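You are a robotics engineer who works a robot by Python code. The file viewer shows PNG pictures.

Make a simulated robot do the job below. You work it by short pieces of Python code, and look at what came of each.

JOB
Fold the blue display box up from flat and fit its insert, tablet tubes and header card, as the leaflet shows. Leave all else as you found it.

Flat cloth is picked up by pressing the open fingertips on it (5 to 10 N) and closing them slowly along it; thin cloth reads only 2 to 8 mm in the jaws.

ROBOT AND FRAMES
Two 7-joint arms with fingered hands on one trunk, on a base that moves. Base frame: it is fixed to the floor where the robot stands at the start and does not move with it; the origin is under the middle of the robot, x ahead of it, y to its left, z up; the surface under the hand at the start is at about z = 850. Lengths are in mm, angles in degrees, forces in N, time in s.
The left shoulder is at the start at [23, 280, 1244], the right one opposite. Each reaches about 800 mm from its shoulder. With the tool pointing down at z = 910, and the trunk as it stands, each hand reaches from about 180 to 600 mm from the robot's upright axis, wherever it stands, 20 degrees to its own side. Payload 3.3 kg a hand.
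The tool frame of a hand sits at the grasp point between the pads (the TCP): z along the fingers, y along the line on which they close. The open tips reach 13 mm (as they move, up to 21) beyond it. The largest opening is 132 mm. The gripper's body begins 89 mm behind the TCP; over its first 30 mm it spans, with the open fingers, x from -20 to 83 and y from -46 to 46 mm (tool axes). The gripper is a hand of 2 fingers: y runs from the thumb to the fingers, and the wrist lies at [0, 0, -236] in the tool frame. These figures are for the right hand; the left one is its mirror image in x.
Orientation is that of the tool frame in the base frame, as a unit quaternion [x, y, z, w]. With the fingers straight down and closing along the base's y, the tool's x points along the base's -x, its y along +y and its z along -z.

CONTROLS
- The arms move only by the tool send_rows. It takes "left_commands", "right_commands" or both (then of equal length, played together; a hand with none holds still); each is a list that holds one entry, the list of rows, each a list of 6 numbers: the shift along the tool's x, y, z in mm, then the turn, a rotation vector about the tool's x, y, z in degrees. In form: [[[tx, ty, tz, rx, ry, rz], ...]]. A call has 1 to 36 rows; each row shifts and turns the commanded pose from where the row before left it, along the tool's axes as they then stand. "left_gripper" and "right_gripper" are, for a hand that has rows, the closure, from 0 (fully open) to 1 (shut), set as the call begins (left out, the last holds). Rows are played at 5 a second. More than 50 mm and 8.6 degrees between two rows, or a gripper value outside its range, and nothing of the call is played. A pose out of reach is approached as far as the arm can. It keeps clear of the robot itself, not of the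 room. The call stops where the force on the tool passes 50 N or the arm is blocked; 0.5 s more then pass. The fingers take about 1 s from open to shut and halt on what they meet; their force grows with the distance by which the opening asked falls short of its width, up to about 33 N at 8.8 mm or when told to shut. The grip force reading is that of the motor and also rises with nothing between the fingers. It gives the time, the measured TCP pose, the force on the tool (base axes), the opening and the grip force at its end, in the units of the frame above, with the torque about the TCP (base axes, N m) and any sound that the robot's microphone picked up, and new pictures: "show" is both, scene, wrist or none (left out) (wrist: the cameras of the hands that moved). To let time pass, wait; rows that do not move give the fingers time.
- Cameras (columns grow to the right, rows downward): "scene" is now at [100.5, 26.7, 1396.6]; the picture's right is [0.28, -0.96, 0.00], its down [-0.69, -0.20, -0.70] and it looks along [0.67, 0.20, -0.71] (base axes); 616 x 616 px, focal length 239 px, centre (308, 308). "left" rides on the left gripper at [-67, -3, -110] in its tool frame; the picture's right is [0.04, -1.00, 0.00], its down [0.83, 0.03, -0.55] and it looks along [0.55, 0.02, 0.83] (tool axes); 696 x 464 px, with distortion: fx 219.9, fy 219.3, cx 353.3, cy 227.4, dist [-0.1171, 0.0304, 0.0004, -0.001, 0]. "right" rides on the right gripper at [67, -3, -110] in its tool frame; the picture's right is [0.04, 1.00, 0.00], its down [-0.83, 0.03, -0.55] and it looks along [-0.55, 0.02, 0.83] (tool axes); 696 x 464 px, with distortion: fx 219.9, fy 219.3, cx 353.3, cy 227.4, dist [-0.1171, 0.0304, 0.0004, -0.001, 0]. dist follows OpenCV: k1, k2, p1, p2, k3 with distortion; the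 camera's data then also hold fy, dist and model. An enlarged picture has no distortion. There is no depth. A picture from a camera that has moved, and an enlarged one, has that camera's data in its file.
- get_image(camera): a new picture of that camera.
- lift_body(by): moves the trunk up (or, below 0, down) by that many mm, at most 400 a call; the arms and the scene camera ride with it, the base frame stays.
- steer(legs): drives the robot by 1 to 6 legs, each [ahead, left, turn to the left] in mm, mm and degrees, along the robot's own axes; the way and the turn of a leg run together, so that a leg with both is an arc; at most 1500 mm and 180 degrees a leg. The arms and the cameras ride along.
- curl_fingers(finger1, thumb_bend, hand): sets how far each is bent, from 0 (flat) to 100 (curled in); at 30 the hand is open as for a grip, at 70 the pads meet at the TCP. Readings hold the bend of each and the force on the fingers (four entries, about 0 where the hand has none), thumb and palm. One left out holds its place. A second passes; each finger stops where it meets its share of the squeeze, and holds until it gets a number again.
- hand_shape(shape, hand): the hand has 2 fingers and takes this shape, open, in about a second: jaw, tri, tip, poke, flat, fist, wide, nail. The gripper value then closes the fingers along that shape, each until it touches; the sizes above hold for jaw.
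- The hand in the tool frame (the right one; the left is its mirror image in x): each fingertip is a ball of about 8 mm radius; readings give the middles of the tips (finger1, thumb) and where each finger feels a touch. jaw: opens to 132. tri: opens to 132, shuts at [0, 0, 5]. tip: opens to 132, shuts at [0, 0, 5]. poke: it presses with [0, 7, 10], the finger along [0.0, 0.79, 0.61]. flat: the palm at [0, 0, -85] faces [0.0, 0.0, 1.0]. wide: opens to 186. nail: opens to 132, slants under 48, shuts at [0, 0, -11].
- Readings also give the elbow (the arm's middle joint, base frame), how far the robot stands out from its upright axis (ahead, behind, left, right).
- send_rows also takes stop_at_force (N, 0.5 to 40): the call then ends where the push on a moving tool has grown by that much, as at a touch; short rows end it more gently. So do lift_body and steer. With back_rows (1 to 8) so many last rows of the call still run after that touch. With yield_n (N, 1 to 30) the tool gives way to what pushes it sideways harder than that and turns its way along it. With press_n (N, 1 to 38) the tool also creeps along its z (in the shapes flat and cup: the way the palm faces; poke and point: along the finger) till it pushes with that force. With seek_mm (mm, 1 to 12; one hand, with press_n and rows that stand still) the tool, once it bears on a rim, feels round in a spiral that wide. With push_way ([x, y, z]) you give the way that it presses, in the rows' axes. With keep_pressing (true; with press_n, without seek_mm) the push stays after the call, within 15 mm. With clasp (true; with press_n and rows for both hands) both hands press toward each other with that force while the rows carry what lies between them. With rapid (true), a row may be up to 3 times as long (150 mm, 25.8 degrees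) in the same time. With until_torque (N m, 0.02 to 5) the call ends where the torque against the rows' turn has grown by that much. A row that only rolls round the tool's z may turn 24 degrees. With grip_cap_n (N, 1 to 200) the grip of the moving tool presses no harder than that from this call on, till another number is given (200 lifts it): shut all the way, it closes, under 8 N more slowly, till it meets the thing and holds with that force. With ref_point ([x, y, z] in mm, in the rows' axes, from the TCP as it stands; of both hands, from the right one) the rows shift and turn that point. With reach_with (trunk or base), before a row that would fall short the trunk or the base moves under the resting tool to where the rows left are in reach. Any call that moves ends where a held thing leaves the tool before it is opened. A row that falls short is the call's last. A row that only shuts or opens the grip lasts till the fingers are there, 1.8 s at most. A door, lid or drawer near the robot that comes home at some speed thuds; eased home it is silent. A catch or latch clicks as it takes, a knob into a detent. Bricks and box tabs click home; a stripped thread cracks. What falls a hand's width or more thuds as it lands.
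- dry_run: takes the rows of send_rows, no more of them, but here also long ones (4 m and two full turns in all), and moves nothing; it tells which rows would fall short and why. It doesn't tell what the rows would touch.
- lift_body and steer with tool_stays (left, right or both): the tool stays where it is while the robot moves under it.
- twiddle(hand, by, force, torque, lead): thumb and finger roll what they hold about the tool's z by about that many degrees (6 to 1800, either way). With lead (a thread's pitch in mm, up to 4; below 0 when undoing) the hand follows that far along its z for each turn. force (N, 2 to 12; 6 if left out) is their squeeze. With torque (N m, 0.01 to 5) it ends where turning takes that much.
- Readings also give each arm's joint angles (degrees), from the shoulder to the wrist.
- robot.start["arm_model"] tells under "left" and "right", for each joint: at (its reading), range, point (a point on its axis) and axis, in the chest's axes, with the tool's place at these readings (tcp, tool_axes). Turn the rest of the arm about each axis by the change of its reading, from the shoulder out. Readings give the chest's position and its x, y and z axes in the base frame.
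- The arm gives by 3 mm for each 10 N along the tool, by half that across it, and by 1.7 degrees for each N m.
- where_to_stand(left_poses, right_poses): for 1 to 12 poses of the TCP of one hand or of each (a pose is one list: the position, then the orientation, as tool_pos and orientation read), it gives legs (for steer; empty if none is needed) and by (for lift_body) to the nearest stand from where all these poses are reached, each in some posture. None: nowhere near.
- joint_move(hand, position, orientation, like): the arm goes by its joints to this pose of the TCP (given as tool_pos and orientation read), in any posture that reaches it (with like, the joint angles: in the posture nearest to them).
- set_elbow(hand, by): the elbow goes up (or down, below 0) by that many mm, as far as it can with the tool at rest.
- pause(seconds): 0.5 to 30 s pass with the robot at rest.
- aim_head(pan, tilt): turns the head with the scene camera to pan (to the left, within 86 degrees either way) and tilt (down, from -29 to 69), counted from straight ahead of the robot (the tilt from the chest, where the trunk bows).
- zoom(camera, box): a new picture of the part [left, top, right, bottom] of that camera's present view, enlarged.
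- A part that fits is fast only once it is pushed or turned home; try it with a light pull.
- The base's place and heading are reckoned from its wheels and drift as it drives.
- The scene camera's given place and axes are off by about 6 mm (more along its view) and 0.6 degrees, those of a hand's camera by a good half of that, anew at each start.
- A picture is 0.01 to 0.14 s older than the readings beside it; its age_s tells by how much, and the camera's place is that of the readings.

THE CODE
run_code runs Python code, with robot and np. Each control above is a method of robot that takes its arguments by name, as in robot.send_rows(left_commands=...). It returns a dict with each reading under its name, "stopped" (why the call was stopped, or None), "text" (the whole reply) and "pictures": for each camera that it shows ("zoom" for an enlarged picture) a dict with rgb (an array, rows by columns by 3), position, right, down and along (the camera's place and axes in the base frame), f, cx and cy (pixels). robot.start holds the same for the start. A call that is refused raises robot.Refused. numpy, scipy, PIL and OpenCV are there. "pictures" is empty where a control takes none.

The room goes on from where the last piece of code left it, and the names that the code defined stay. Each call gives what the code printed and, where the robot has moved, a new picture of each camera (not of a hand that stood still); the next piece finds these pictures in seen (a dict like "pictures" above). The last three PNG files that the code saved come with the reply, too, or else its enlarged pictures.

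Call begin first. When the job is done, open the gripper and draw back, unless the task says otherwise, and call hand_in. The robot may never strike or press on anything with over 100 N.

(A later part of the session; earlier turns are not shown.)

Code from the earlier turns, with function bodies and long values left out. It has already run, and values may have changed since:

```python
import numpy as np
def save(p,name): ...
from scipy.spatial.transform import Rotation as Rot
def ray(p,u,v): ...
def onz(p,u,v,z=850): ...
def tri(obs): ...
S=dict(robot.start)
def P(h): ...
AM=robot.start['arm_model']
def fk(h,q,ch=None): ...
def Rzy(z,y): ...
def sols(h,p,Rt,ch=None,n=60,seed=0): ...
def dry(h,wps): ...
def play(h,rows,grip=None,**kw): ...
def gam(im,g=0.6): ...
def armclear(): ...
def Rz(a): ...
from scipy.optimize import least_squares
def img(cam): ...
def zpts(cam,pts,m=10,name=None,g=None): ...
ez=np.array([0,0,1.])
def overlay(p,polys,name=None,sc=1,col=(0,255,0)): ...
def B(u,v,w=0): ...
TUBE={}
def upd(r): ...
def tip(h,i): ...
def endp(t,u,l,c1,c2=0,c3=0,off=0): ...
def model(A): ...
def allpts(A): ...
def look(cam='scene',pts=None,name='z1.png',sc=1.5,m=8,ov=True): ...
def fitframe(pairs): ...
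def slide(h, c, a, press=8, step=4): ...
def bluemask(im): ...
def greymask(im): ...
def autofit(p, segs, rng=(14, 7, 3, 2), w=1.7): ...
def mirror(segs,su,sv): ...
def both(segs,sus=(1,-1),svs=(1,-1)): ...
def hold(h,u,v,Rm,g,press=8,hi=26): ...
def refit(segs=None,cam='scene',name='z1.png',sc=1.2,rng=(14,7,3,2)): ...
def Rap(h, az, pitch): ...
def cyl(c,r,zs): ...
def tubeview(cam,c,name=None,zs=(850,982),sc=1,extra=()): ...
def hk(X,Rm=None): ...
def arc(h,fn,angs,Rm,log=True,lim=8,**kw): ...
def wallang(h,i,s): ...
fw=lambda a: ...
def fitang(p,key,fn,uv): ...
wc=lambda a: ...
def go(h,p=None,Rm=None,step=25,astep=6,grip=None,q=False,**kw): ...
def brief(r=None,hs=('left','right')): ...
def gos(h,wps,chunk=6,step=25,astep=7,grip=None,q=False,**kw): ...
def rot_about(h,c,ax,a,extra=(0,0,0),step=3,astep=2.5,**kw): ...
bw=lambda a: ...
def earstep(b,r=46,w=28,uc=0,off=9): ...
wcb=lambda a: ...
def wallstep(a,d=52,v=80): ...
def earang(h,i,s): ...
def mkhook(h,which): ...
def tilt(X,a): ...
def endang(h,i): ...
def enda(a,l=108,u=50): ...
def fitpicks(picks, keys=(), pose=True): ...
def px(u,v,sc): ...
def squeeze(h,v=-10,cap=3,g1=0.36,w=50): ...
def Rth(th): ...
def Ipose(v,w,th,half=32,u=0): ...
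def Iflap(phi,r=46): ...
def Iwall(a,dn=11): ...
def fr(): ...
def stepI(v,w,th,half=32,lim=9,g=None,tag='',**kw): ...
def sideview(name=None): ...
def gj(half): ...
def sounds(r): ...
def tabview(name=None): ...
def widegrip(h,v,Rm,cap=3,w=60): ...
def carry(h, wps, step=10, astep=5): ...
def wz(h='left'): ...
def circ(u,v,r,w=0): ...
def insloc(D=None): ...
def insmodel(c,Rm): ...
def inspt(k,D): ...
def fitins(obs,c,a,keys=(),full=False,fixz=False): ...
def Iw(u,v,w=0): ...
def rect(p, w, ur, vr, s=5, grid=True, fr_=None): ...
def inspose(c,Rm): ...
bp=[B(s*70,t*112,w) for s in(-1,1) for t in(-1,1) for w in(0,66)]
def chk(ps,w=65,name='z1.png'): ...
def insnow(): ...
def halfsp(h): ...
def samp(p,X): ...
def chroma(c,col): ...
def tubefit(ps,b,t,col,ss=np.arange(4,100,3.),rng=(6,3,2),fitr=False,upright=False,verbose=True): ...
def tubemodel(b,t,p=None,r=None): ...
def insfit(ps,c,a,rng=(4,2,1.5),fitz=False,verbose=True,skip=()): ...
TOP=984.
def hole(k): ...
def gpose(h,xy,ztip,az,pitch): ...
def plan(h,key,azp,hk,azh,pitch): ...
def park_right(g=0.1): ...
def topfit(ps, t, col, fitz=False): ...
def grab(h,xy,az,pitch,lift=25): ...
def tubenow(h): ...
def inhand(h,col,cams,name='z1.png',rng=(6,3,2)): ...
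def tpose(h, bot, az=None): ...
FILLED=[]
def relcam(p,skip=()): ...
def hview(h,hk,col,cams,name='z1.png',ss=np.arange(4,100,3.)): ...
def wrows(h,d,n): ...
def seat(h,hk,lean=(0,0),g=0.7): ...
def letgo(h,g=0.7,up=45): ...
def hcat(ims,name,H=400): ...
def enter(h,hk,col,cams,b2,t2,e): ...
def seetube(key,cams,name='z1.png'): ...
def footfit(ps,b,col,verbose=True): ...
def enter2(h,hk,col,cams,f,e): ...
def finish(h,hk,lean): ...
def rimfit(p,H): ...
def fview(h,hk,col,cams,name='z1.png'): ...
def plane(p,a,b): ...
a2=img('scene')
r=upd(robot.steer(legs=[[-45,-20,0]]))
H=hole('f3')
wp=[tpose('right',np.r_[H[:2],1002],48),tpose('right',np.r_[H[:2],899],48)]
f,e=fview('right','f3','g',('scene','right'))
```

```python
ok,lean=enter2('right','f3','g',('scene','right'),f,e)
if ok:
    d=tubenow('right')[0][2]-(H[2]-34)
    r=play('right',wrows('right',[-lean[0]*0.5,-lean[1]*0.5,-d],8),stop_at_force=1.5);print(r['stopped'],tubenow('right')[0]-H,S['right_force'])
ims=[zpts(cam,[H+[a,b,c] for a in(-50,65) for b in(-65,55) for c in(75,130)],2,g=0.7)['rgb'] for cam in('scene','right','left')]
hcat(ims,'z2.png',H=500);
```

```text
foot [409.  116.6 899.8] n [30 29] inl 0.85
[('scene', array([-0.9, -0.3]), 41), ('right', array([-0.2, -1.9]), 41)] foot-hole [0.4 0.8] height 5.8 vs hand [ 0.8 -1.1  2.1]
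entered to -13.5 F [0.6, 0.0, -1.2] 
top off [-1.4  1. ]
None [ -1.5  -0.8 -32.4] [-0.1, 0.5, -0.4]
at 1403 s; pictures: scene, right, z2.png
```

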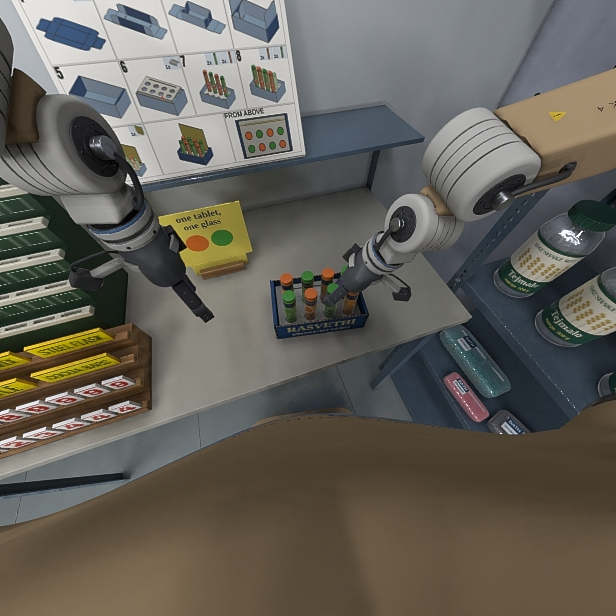

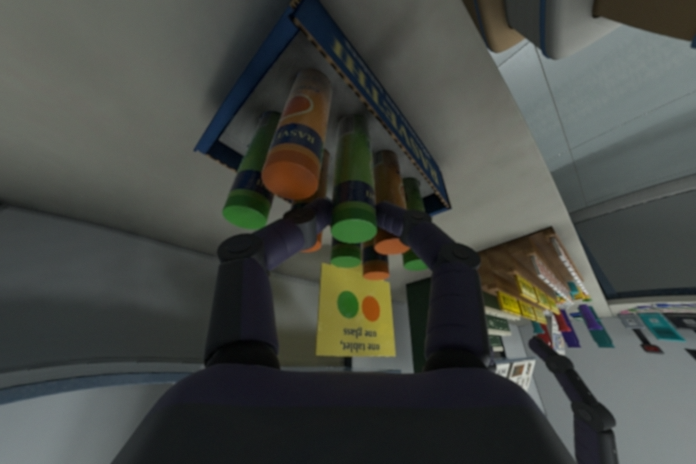

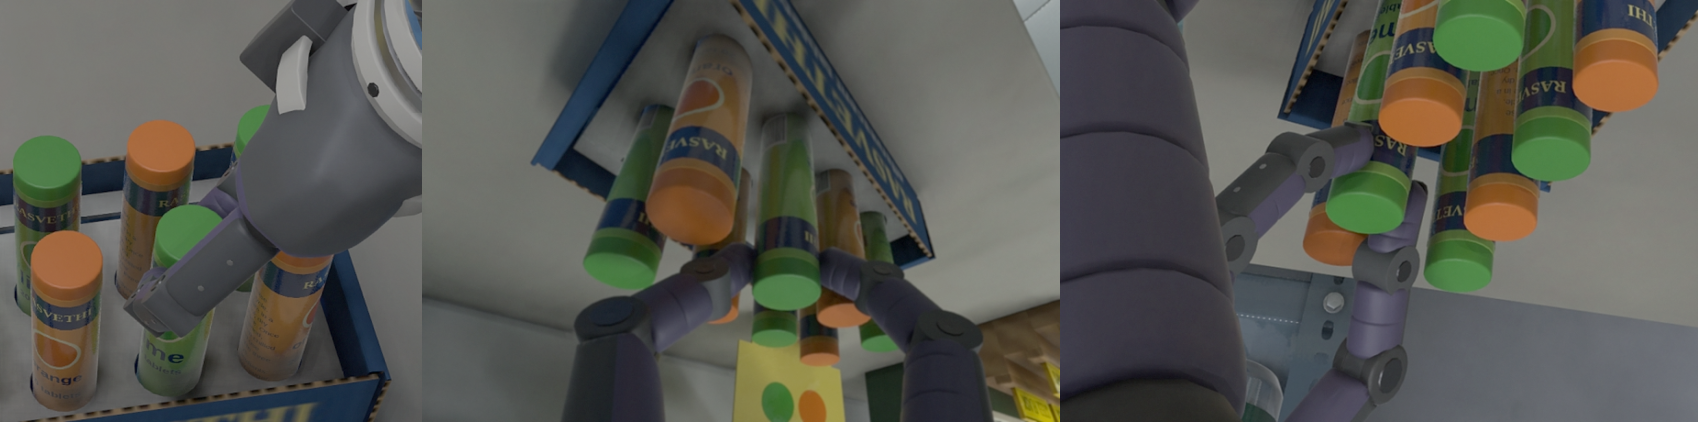

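```python
r=play('right',wrows('right',[0.5,0,-13],11),stop_at_force=2);print(r['stopped'],tubenow('right')[0]-H,S['right_force'])
letgo('right',g=0.75);FILLED.append('f3')
gos('right',[(np.r_[450,100,1060],Rap('right',35,25)),(np.r_[540,20,1060],Rap('right',20,22))],grip=0.7,chunk=3)
z=zpts('scene',bp+[B(0,0,150)],5,g=0.7);save(z,'z1.png')
```

```text
stopped in row 10 (right hand): the force on the tool changed by as much as was asked; the commanded pose now lies on the row's line, as far along as the tool got [ -0.4  -0.4 -41.1] [-0.2, 0.4, -1.0]
right t 1412.8 p [ 538.4   20.6 1060.2] z [0.35, 0.13, -0.93] y [-0.34, 0.94, 0.0] F [0.9, 0.3, 0.5] w 40.5 gf 0.0
   elbow [306.0, -184.4, 1358.2] rack 104 q [118.2, 29.1, -109.1, 98.3, -66.4, 5.9, 50.6]
at 1413 s; pictures: scene, right, z1.png
```

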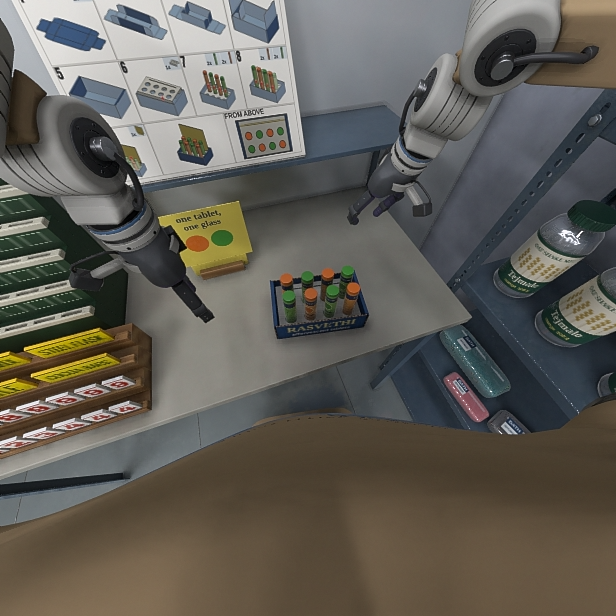

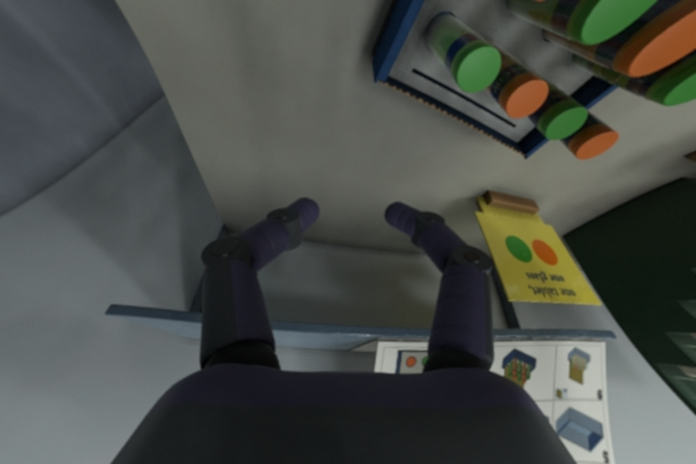

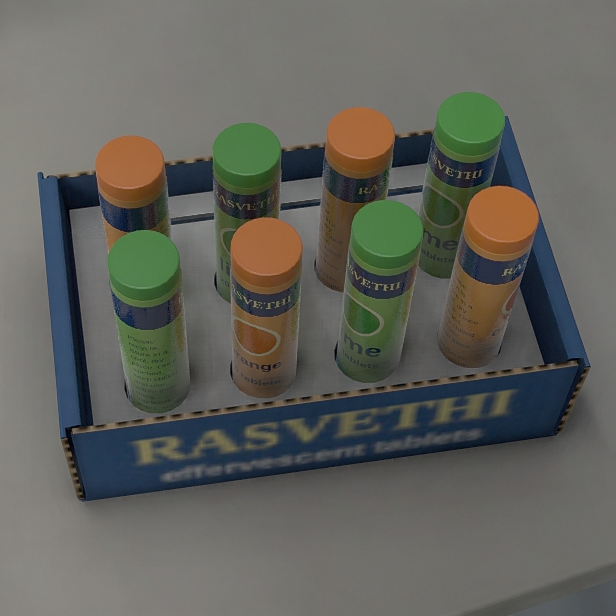

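```python
Ka=9.4;Kc=np.r_[614.3,386.8,850.];ku=Rz(Ka)@[1,0,0.];kv=Rz(Ka)@[0,1,0.]
def K(u,v,w): return Kc+u*ku+v*kv+w*ez
def Rside(d,s=1): return Rzy(kv*np.cos(np.radians(d))-ez*np.sin(np.radians(d)),s*ku)
print(AM['right']['point'],AM['right']['axis'],AM['right']['at'],AM['right']['tcp'])
rg=np.array(AM['right']['range'])
for (rx,ry,hd,dz) in((110,300,9,0),(120,330,15,-80),(110,330,25,-80),(100,380,30,-80)):
    ch=(np.r_[rx+10,ry,1243+dz],Rz(hd))
    for d in(0,15,30):
        for s in(1,-1):
            ss=sols('right',K(0,-80,105),Rside(d,s),ch,n=14)
            if not ss: print(rx,ry,hd,dz,d,s,'none');continue
            q=max(ss,key=lambda q:np.minimum(q-rg[:,0],rg[:,1]-q).min());pts=fk('right',q,ch)[2]
            print(rx,ry,hd,dz,d,s,len(ss),q.round(0),'elbow',pts[3].round(0),'wrist',pts[4].round(0))
```

```text
[[16.5, -216.4, 0.5], [16.5, -282.5, 0.4], [73.1, -269.1, 65.6], [202.9, -209.8, 213.9], [217.2, -10.5, 221.1], [270.4, -4.9, 174.7], [271.5, -4.7, 119.7]] [[0.0, -1.0, -0.0018], [0.7551, 0.0012, -0.6557], [0.6478, 0.1534, 0.7462], [-0.7579, 0.0308, 0.6516], [0.652, 0.0679, 0.7552], [-0.1039, 0.9946, 0.0003], [0.0196, 0.0024, -0.9998]] [138.87, -8.9, -91.85, 85.07, -83.71, 47.91, 95.95] [275.0, -4.3, -61.6]
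110 300 9 0 0 1 none
110 300 9 0 0 -1 none
110 300 9 0 15 1 11 [ 58.  -5.  83.  17. -53. -97.  21.] elbow [ 428.   60. 1092.] wrist [599.  74. 990.]
110 300 9 0 15 -1 13 [ 70.  23. -99.  45. -13.  62. -35.] elbow [ 452.  -22. 1143.] wrist [ 617.   52. 1059.]
110 300 9 0 30 1 10 [  60.  -10.   73.   27.  -71. -101.   44.] elbow [ 431.   86. 1106.] wrist [ 614.   86. 1024.]
110 300 9 0 30 -1 12 [ 78.  24. -98.  54. -34.  47. -42.] elbow [ 463.  -25. 1183.] wrist [ 626.   76. 1128.]
120 330 15 -80 0 1 6 [ 60.  45. -80.  69. -10.  61. 148.] elbow [ 459.  -66. 1055.] wrist [620.  32. 988.]
120 330 15 -80 0 -1 9 [ 60.  45. -81.  69.  -9.  61. -31.] elbow [ 460.  -66. 1056.] wrist [619.  32. 987.]
120 330 15 -80 15 1 none
120 330 15 -80 15 -1 9 [ 70.  48. -80.  76. -31.  48. -39.] elbow [ 468.  -74. 1093.] wrist [ 630.   39. 1060.]
120 330 15 -80 30 1 none
120 330 15 -80 30 -1 9 [  93.   47. -107.   83.  -23.   42.  -25.] elbow [ 482.  -68. 1166.] wrist [ 624.   64. 1117.]
110 330 25 -80 0 1 6 [ 45.  60. -64.  81. -11.  56. 146.] elbow [ 471.  -82. 1054.] wrist [624.  28. 988.]
110 330 25 -80 0 -1 9 [ 40.  58. -53.  80. -24.  55. -41.] elbow [ 468.  -79. 1043.] wrist [629.  28. 994.]
110 330 25 -80 15 1 none
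110 330 25 -80 15 -1 9 [ 72.  66. -93.  90. -11.  46. -27.] elbow [ 486.  -92. 1118.] wrist [ 627.   34. 1051.]
110 330 25 -80 30 1 2 [ -59.  144.   -3.   92.   52.   31. -170.] elbow [ 523.   17. 1261.] wrist [ 634.   45. 1098.]
110 330 25 -80 30 -1 8 [ 65.  62. -63.  92. -52.  31. -38.] elbow [ 494.  -77. 1109.] wrist [ 639.   61. 1123.]
100 380 30 -80 0 1 7 [ 46.  73. -81.  82.  21.  63. 164.] elbow [ 472.  -50. 1089.] wrist [611.  33. 972.]
100 380 30 -80 0 -1 9 [ 28.  72. -50.  83.  -6.  63. -32.] elbow [ 460.  -55. 1071.] wrist [618.  35. 989.]
100 380 30 -80 15 1 1 [ 23.  62. -11.  83. -69.  41. 120.] elbow [ 464.  -35. 1044.] wrist [ 648.   38. 1069.]
100 380 30 -80 15 -1 8 [ 43.  78. -59.  91. -25.  52. -37.] elbow [ 465.  -64. 1112.] wrist [ 626.   42. 1060.]
100 380 30 -80 30 1 3 [-53. 106.  28.  99. -10.  44. 157.] elbow [ 482.  -50. 1201.] wrist [ 622.   64. 1115.]
100 380 30 -80 30 -1 7 [ 57.  77. -58.  96. -48.  39. -40.] elbow [ 476.  -57. 1128.] wrist [ 633.   67. 1125.]
at 1413 s; pictures: none, as the robot has not moved
```

```python
s=img('scene');print(onz(s,128,477,0),onz(s,0,490,0),onz(s,128,477,150),onz(s,375,388,0))
gos('left',[(np.r_[355,320,1070],Rap('left',-60,5))],q=True)
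gos('right',[(np.r_[490,70,1065],Rap('right',30,22))],chunk=3,q=True)
r=upd(robot.steer(legs=[[35,88,0]]));print(S['robot x, y, heading'],r['stopped'])
r=upd(robot.steer(legs=[[0,0,9.5]]));print(S['robot x, y, heading'],r['stopped'])
b=img('left');print(P('left'),P('right'),S['left_elbow'])
```

```text
[ 159.2 1070.6    0. ] [ 194.3 1648.5    0. ] [155.7 977.9 150. ] [ 387.4 -215.     0. ]
[80.4, 309.0, -0.2] None
[76.9, 303.1, 9.3] None
[ 371.4  456.8 1070.8] [ 544.   233.1 1064.3] [275.9, 671.2, 1422.2]
at 1418 s; pictures: scene, right, left
```

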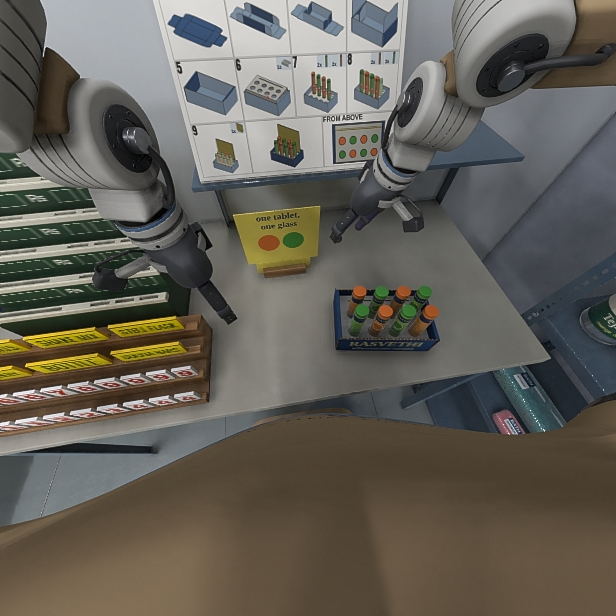

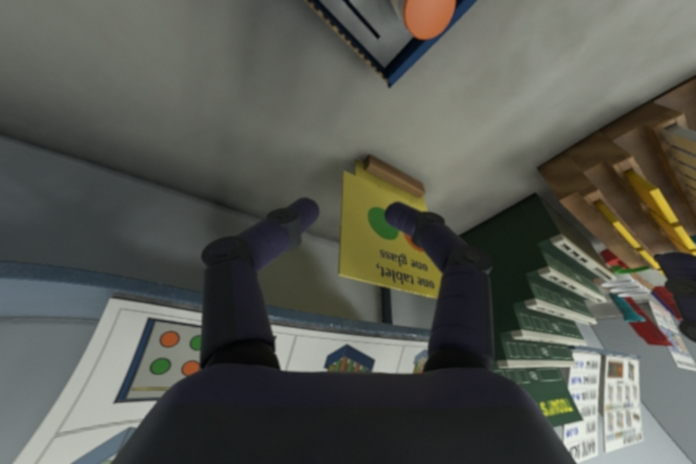

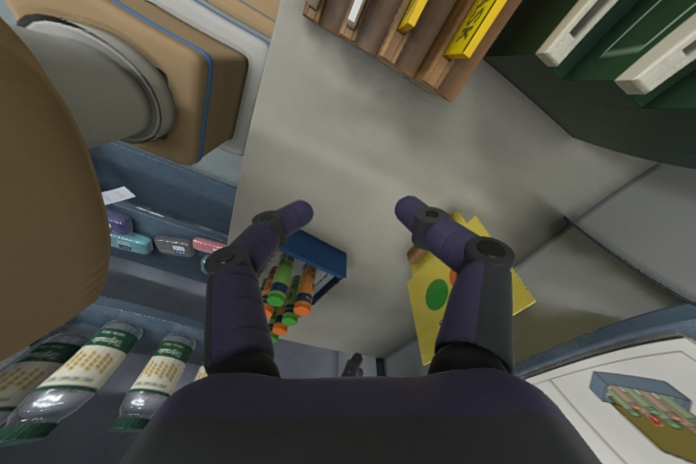

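```python
b1=img('left')
gos('left',[(np.r_[345,470,1000],Rap('left',-85,5))],q=True)
b2=img('left')
for b in(b1,b2):b['rgb']=gam(b['rgb'],0.8)
overlay(b1,[],'z1.png',2);overlay(b2,[],'z2.png',2);
```

```text
at 1419 s; pictures: scene, left, z1.png, z2.png
```

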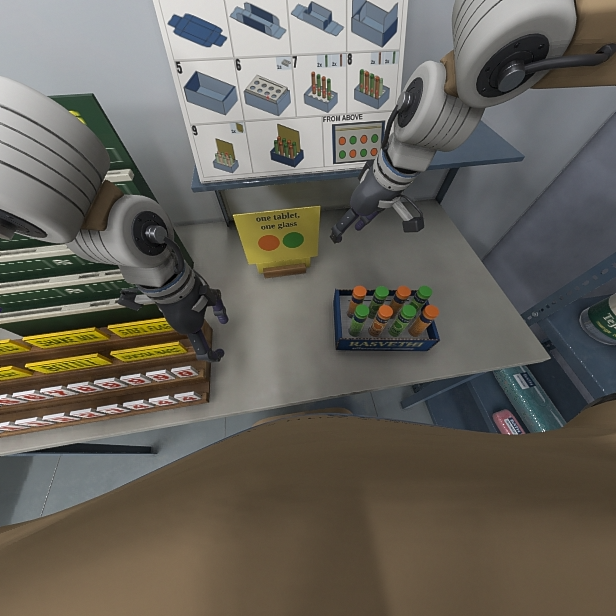

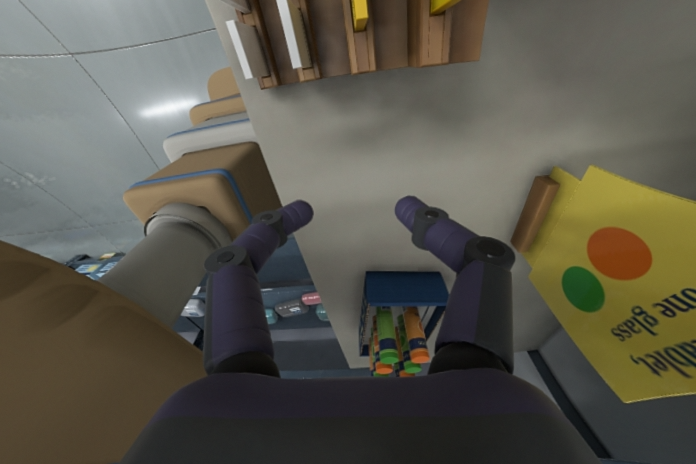

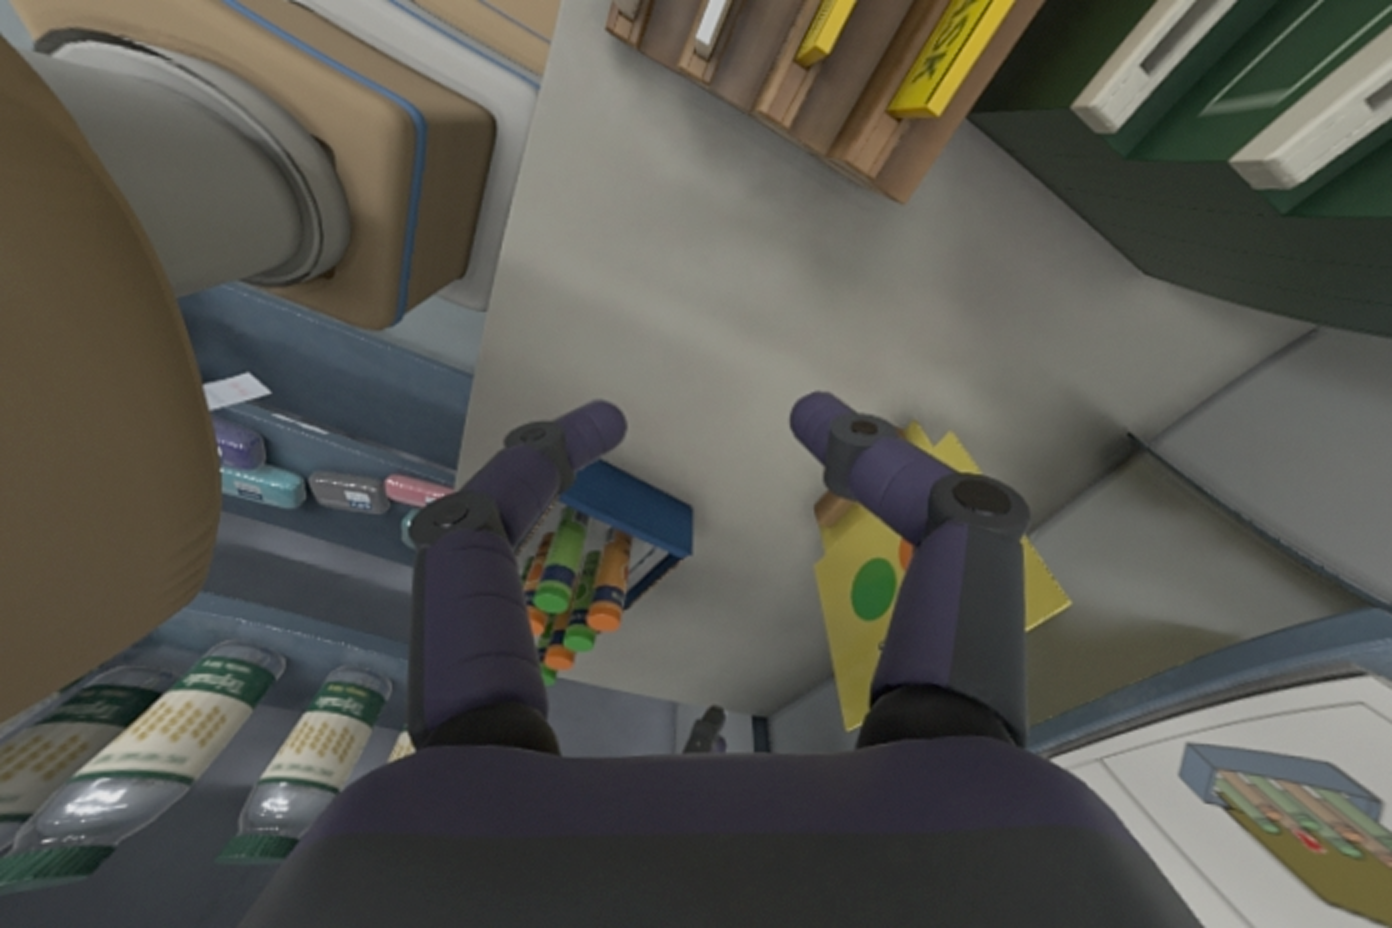

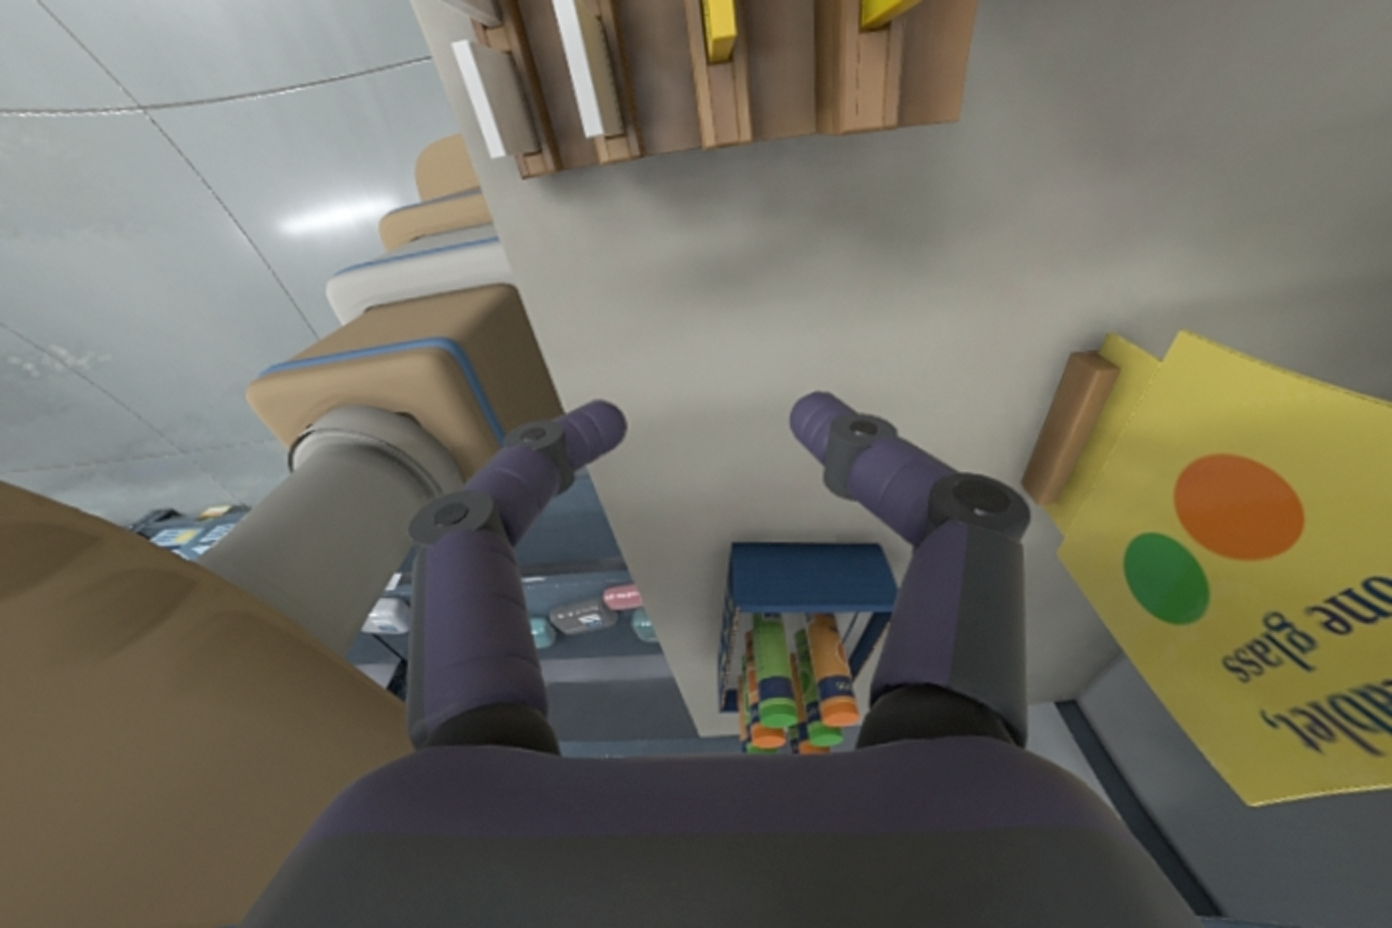

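```python
rp=np.r_[S['robot x, y, heading'][:2],0];Rr=Rz(S['robot x, y, heading'][2])
for nm,a,b in(('ped top',(420,118),(452,346)),('ped low',(493,120),(514,287))):
    X,e=tri([(b1,*px(*a,2)),(b2,*px(*b,2))]);print(nm,Rr.T@(X-rp),e)
for p_,uv in((b1,(500,250)),(b2,(620,555)),(b2,(460,130))):print('edge',Rr.T@(onz(p_,*px(*uv,2))-rp))
for uv in((0,485),(200,567),(400,693)):
    o,d=ray(b2,*px(*uv,2));print('chest ray',Rr.T@(o-rp),Rr.T@d)
gos('left',[(np.r_[370,450,1070],Rap('left',-60,5))],q=True)
for d in(15,25):
    wp=[(np.r_[600,200,1040],Rap('right',70,50)),(K(0,-130,112),Rside(d,-1)),(K(0,-78,112),Rside(d,-1)),(K(0,-78,147),Rside(d,-1))]
    dry('right',wp)
```

```text
ped top [ 98.   89.9 809.8] [0.2, 0.2]
ped low [ 88.8  85.5 654.1] [0.8, 0.8]
edge [183.8  40.4 850. ]
edge [ 184.  -111.1  850. ]
edge [180.1 214.6 850. ]
chest ray [ 298.9  197.8 1105.8] [-0.9 -0.2 -0.4]
chest ray [ 298.9  197.8 1105.8] [-0.8 -0.4 -0.4]
chest ray [ 298.9  197.8 1105.8] [-0.6 -0.7 -0.3]
right hand would fall short: row 2, 3 (row 2: the arm is stretched; short by 4.0 mm and 1.0 degrees; another posture of the arm reaches the last pose; with reach_with the robot looks for a place from which the rows are in reach)
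right fingertips at the last pose, as now bent (base frame): [[599.0, 311.0, 996.0], [655.0, 320.0, 996.0]]
every row is in reach
right fingertips at the last pose, as now bent (base frame): [[599.0, 311.0, 995.0], [655.0, 320.0, 995.0]]
at 1421 s; pictures: scene, left
```

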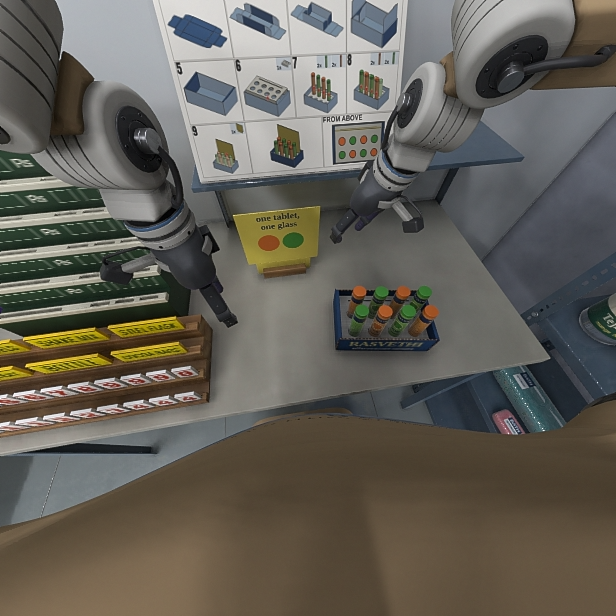

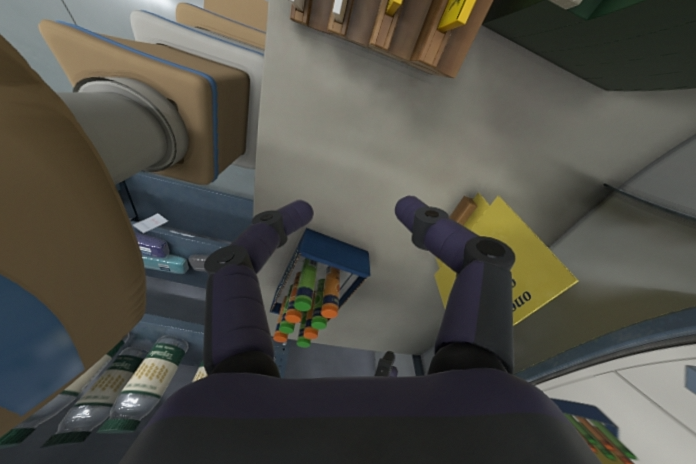

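```python
gos('right',[(np.r_[540,190,1064],Rap('right',45,25))],q=True)
r=upd(robot.steer(legs=[[35,0,0]]));print(S['robot x, y, heading'],r['stopped'])
wp=[(np.r_[600,200,1050],Rap('right',75,52)),(K(-10,-150,175),Rside(18,-1)),(K(0,-140,115),Rside(15,-1))]
dry('right',wp+[(K(0,-78,112),Rside(15,-1))])
gos('right',wp[:2],grip=0.75,step=15,astep=5,chunk=5)
print(fk('right',S['right_joint angles'])[2].round(0))
```

```text
[111.1, 314.1, 9.2] None
every row is in reach
right fingertips at the last pose, as now bent (base frame): [[598.0, 310.0, 960.0], [655.0, 320.0, 960.0]]
right t 1429.2 p [ 629.1  236.5 1023.9] z [-0.16, 0.94, -0.31] y [-0.99, -0.16, 0.0] F [0.9, -0.3, -0.8] w 32.4 gf 0.0
   elbow [441.3, -97.9, 1207.1] rack 166 q [83.7, 41.6, -105.5, 65.5, -12.4, 61.2, -28.1]
[[ 174.  100. 1245.]
 [ 185.   35. 1245.]
 [ 258.  -12. 1236.]
 [ 443.  -98. 1207.]
 [ 614.  -19. 1139.]
 [ 664.   13. 1101.]
 [ 655.   64. 1084.]]
at 1429 s; pictures: scene, right, left
```

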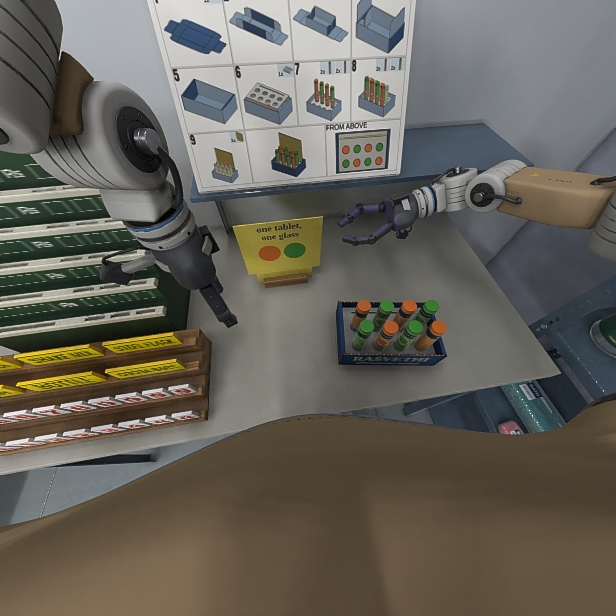

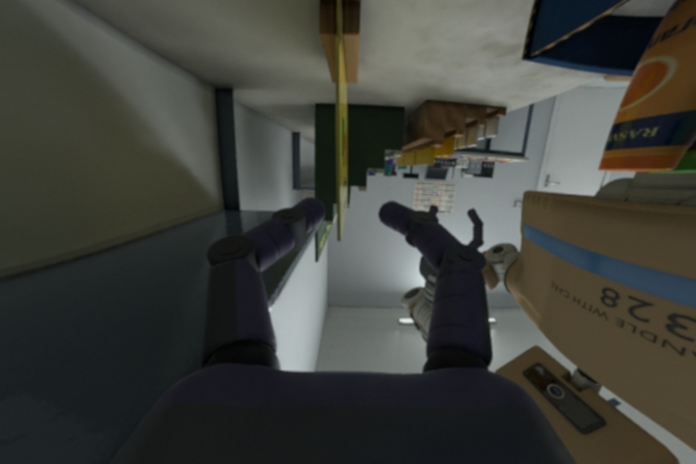

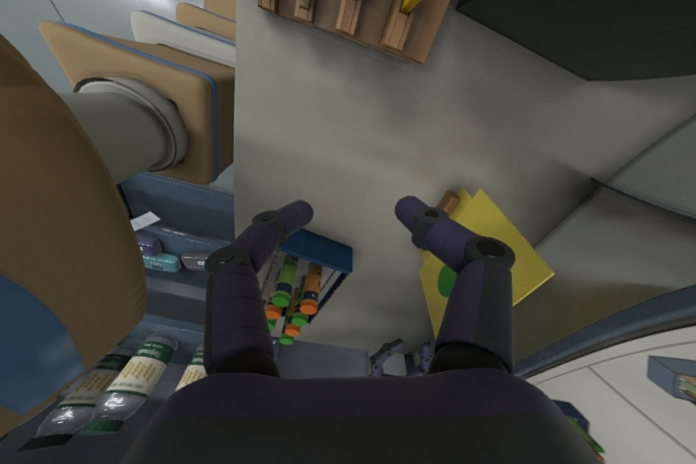

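```python
gos('right',[(K(-10,-145,120),Rside(15,-1)),(K(0,-130,118),Rside(15,-1))],step=12,astep=5,chunk=5)
KD=dict(hw=95,tw=75.3,sh=52,H=209.5,th=1.3)
def cardloc(u=0): 
    hw,tw,sh,Hh=KD['hw'],KD['tw'],KD['sh'],KD['H']
    return [(u,v,w) for v,w in((-tw,0),(tw,0),(tw,sh),(hw,sh),(hw,Hh),(-hw,Hh),(-hw,sh),(-tw,sh),(-tw,0))]
def cardmodel(c,Rm,both=False): return [[c+Rm@np.array(x,float) for x in cardloc(u)] for u in((-KD['th'],KD['th']) if both else (-KD['th'],))]
KR=Rz(Ka)
zr=img('right');zr['rgb']=gam(zr['rgb'],0.7)
overlay(zr,cardmodel(Kc,KR,True),'z1.png',2)
z2=zpts('right',[K(u,-90,w) for u in(-25,25) for w in(0,130)],5,g=0.7);overlay(z2,cardmodel(Kc,KR,True),'z2.png',1.5)
zs=zpts('scene',cardmodel(Kc,KR)[0],10,g=0.8);overlay(zs,cardmodel(Kc,KR),'z3.png',1.4)
print(KR.T@(tip('right',0)-Kc),KR.T@(tip('right',1)-Kc))
```

```text
right t 1431.6 p [635.3 259.3 968.8] z [-0.16, 0.95, -0.25] y [-0.99, -0.16, -0.0] F [-0.4, -0.7, 0.0] w 32.4 gf 0.0
   elbow [446.7, -53.2, 1158.3] rack 209 q [73.0, 32.5, -102.7, 50.6, -6.9, 66.2, -30.9]
[ -23.8 -124.4  117.7] [  25.8 -124.2  117.9]
at 1432 s; pictures: scene, right, z1.png, z2.png, z3.png
```

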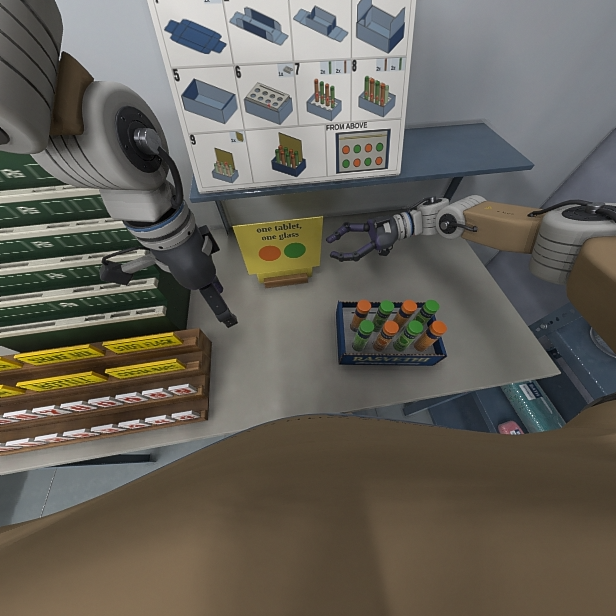

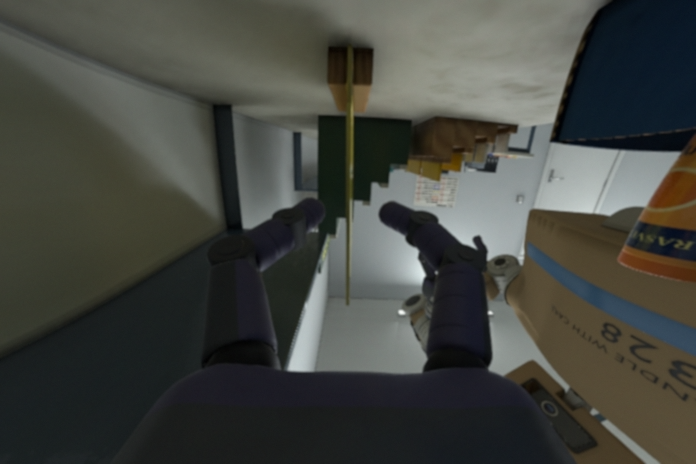

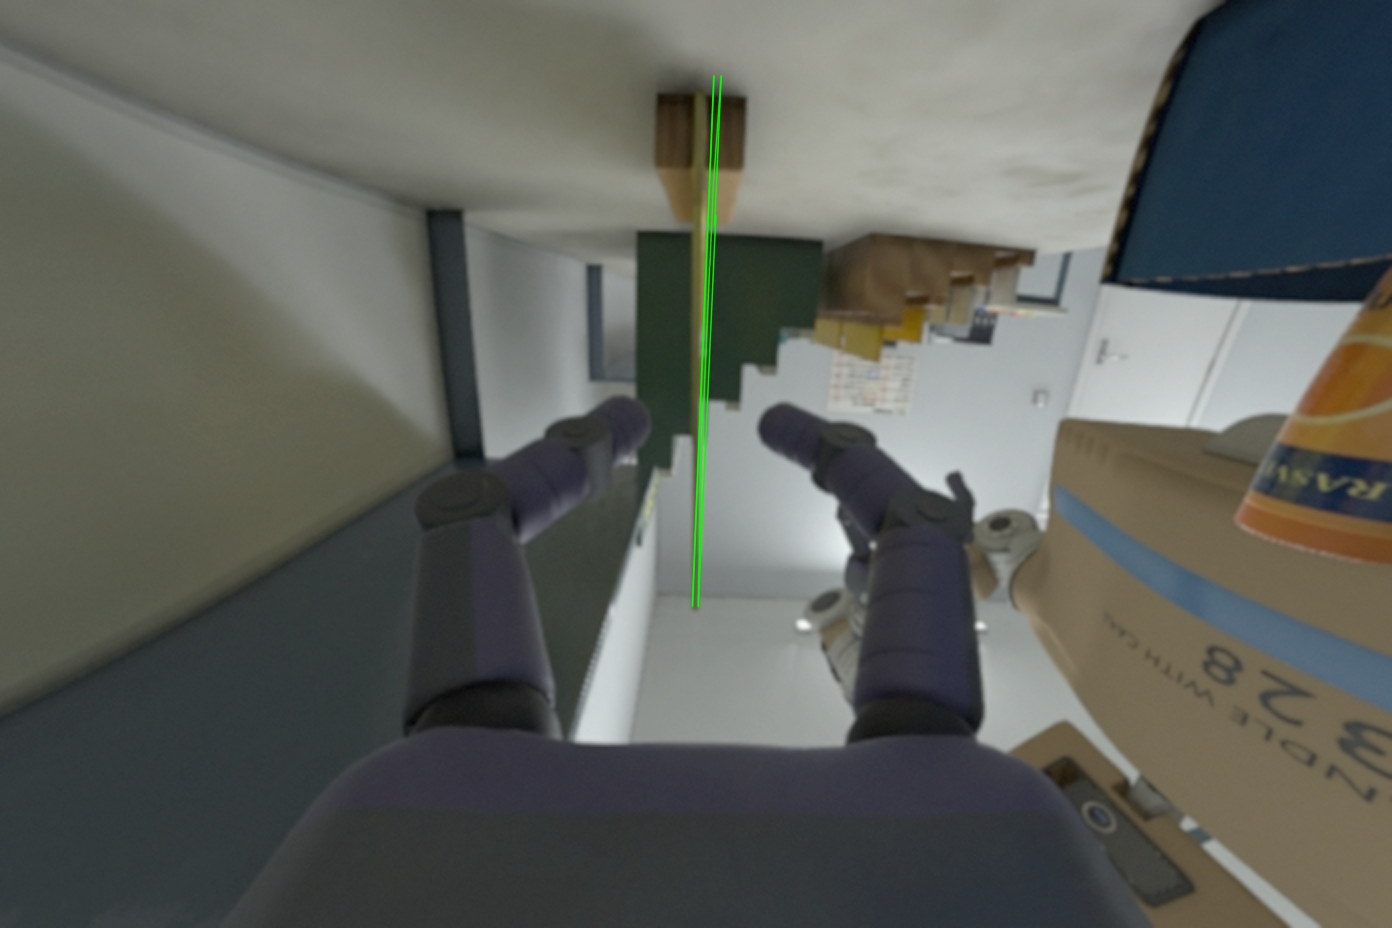

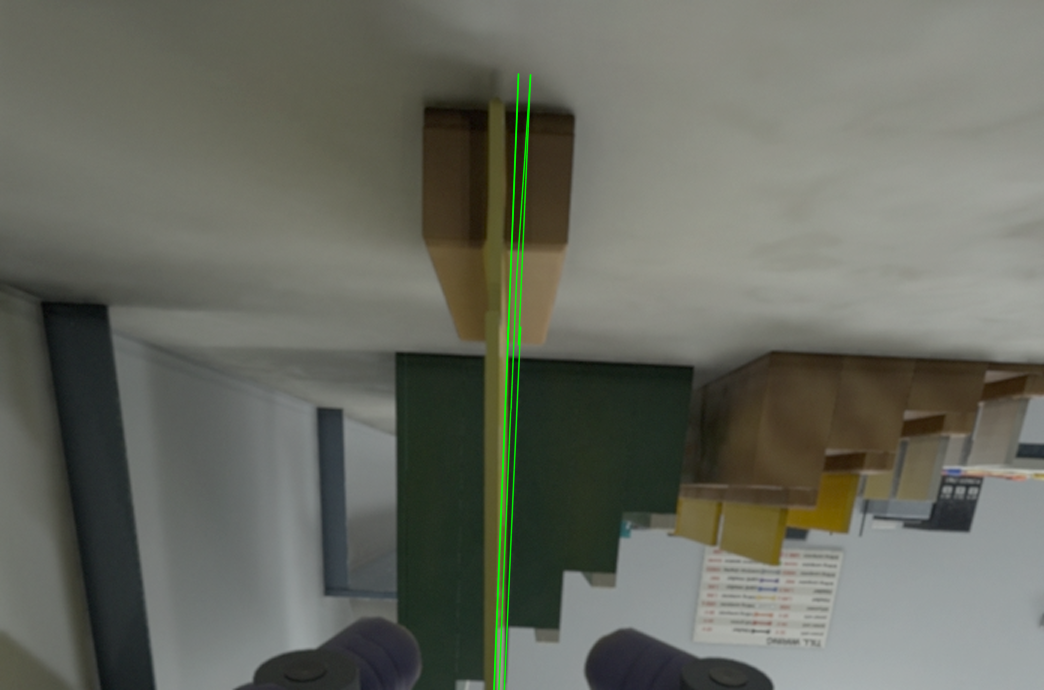

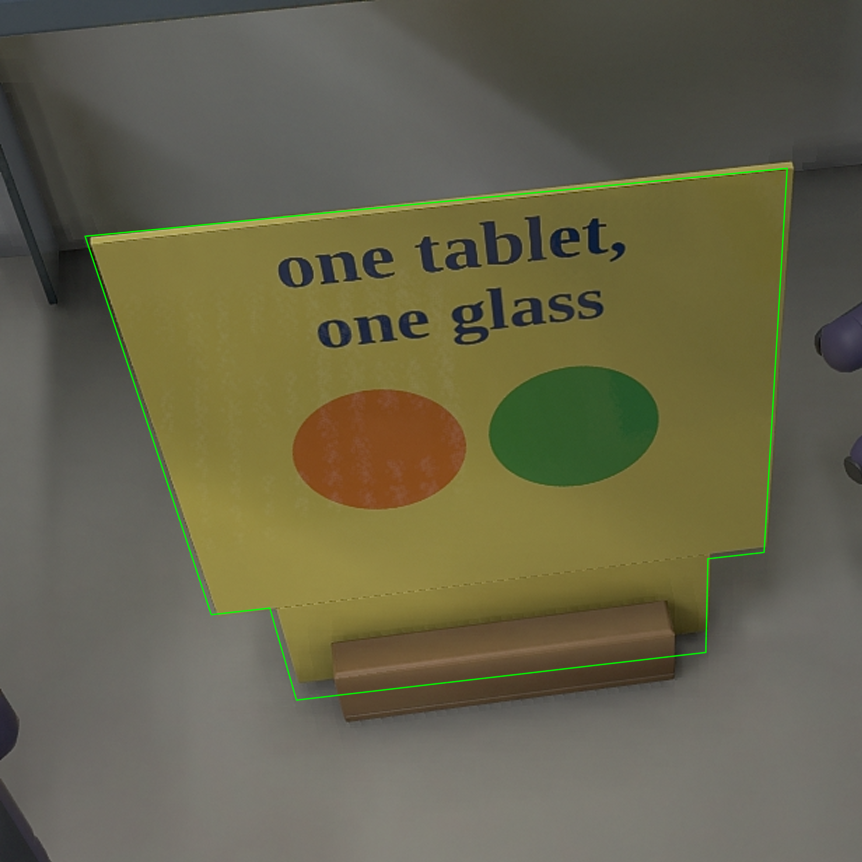

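```python
KD['th']=1.5
def cardpt(k,D):
    u={'f':-D['th'],'c':0,'b':D['th']}[k[2]];s=1 if k[1]=='L' else -1
    v,w={'T':(D['hw'],D['H']),'S':(D['hw'],D['sh']),'N':(D['tw'],D['sh']),'B':(D['tw'],0)}[k[0]]
    return np.array([u,s*v,w],float)
def fitcard(obs,c,Rm,keys=()):
    def un(x):
        D=dict(KD);D.update({k:x[6+i] for i,k in enumerate(keys)});return x[:3],Rm@Rot.from_rotvec(np.radians(x[3:6])).as_matrix(),D
    x0=np.r_[c,0,0,0,[KD[k] for k in keys]].astype(float)
    def f(x):
        cc,R_,D=un(x);out=[]
        for p,k,uv in obs:
            X=cc+R_@cardpt(k,D);o,d=ray(p,*uv);e=X-o;out+=list(e-d*(e@d))
        return np.r_[out,1e-3*(x-x0)]
    s=least_squares(f,x0);cc,R_,D=un(s.x);res=np.linalg.norm(f(s.x)[:-len(x0)].reshape(-1,3),axis=1)
    print(cc,'yaw,pitch,roll',Rot.from_matrix(R_).as_euler('ZYX',degrees=True).round(2),{k:round(float(D[k]),1) for k in keys},'res',res.round(1))
    return cc,R_,D
obs=[(zs,k,px(*v,1.4)) for k,v in {'TLf':(91,245),'TRf':(793,169),'SLf':(216,612),'SRf':(765,547),'NLf':(277,606),'NRf':(708,555),'BLf':(300,682),'BRf':(706,631)}.items()]
obs+=[(z2,'BRc',px(496,99,1.5)),(z2,'SRc',px(492,312,1.5)),(zr,'TRc',px(696,609,2))]
Kc2,KR2,D=fitcard(obs,Kc,KR,('hw','tw','sh','H'));KD.update(D)
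```

```text
[619.5 386.1 855.1] yaw,pitch,roll [10.1 -1.9 -0. ] {'hw': 95.0, 'tw': 74.6, 'sh': 44.6, 'H': 204.5} res [0.4 0.2 0.5 0.3 0.1 0.5 0.2 0.2 0.  0.2 0.3]
at 1432 s; pictures: none, as the robot has not moved
```

```python
def K2(u,v,w): return Kc2+KR2@np.array([u,v,w],float)
def Lk(X): return KR2.T@(X-Kc2)
d=15;Rs=Rzy(KR2[:,1]*np.cos(np.radians(d))-KR2[:,2]*np.sin(np.radians(d)),-KR2[:,0])
go('right',K2(0,-125,115),Rs,step=8,astep=2,grip=0.82,q=True)
go('right',K2(0,-74,104)-5*Rs[:,2],Rs,step=6,stop_at_force=2)
print(Lk(tip('right',0)),Lk(tip('right',1)))
z2=zpts('right',[K2(u,-90,w) for u in(-35,35) for w in(0,160)],5,g=0.7);overlay(z2,cardmodel(Kc2,KR2,True),'z2.png',1.5);
```

```text
right t 1434.5 p [630.9 307.2 958.9] z [-0.16, 0.95, -0.27] y [-0.98, -0.17, -0.03] F [-0.5, 0.0, -0.2] w 23.6 gf 0.0
   elbow [452.0, -27.4, 1152.8] q [72.3, 27.1, -102.4, 50.1, -6.3, 61.1, -31.6]
[-19.6 -75.3 102.3] [ 22.7 -75.1 102. ]
at 1434 s; pictures: scene, right, z2.png
```

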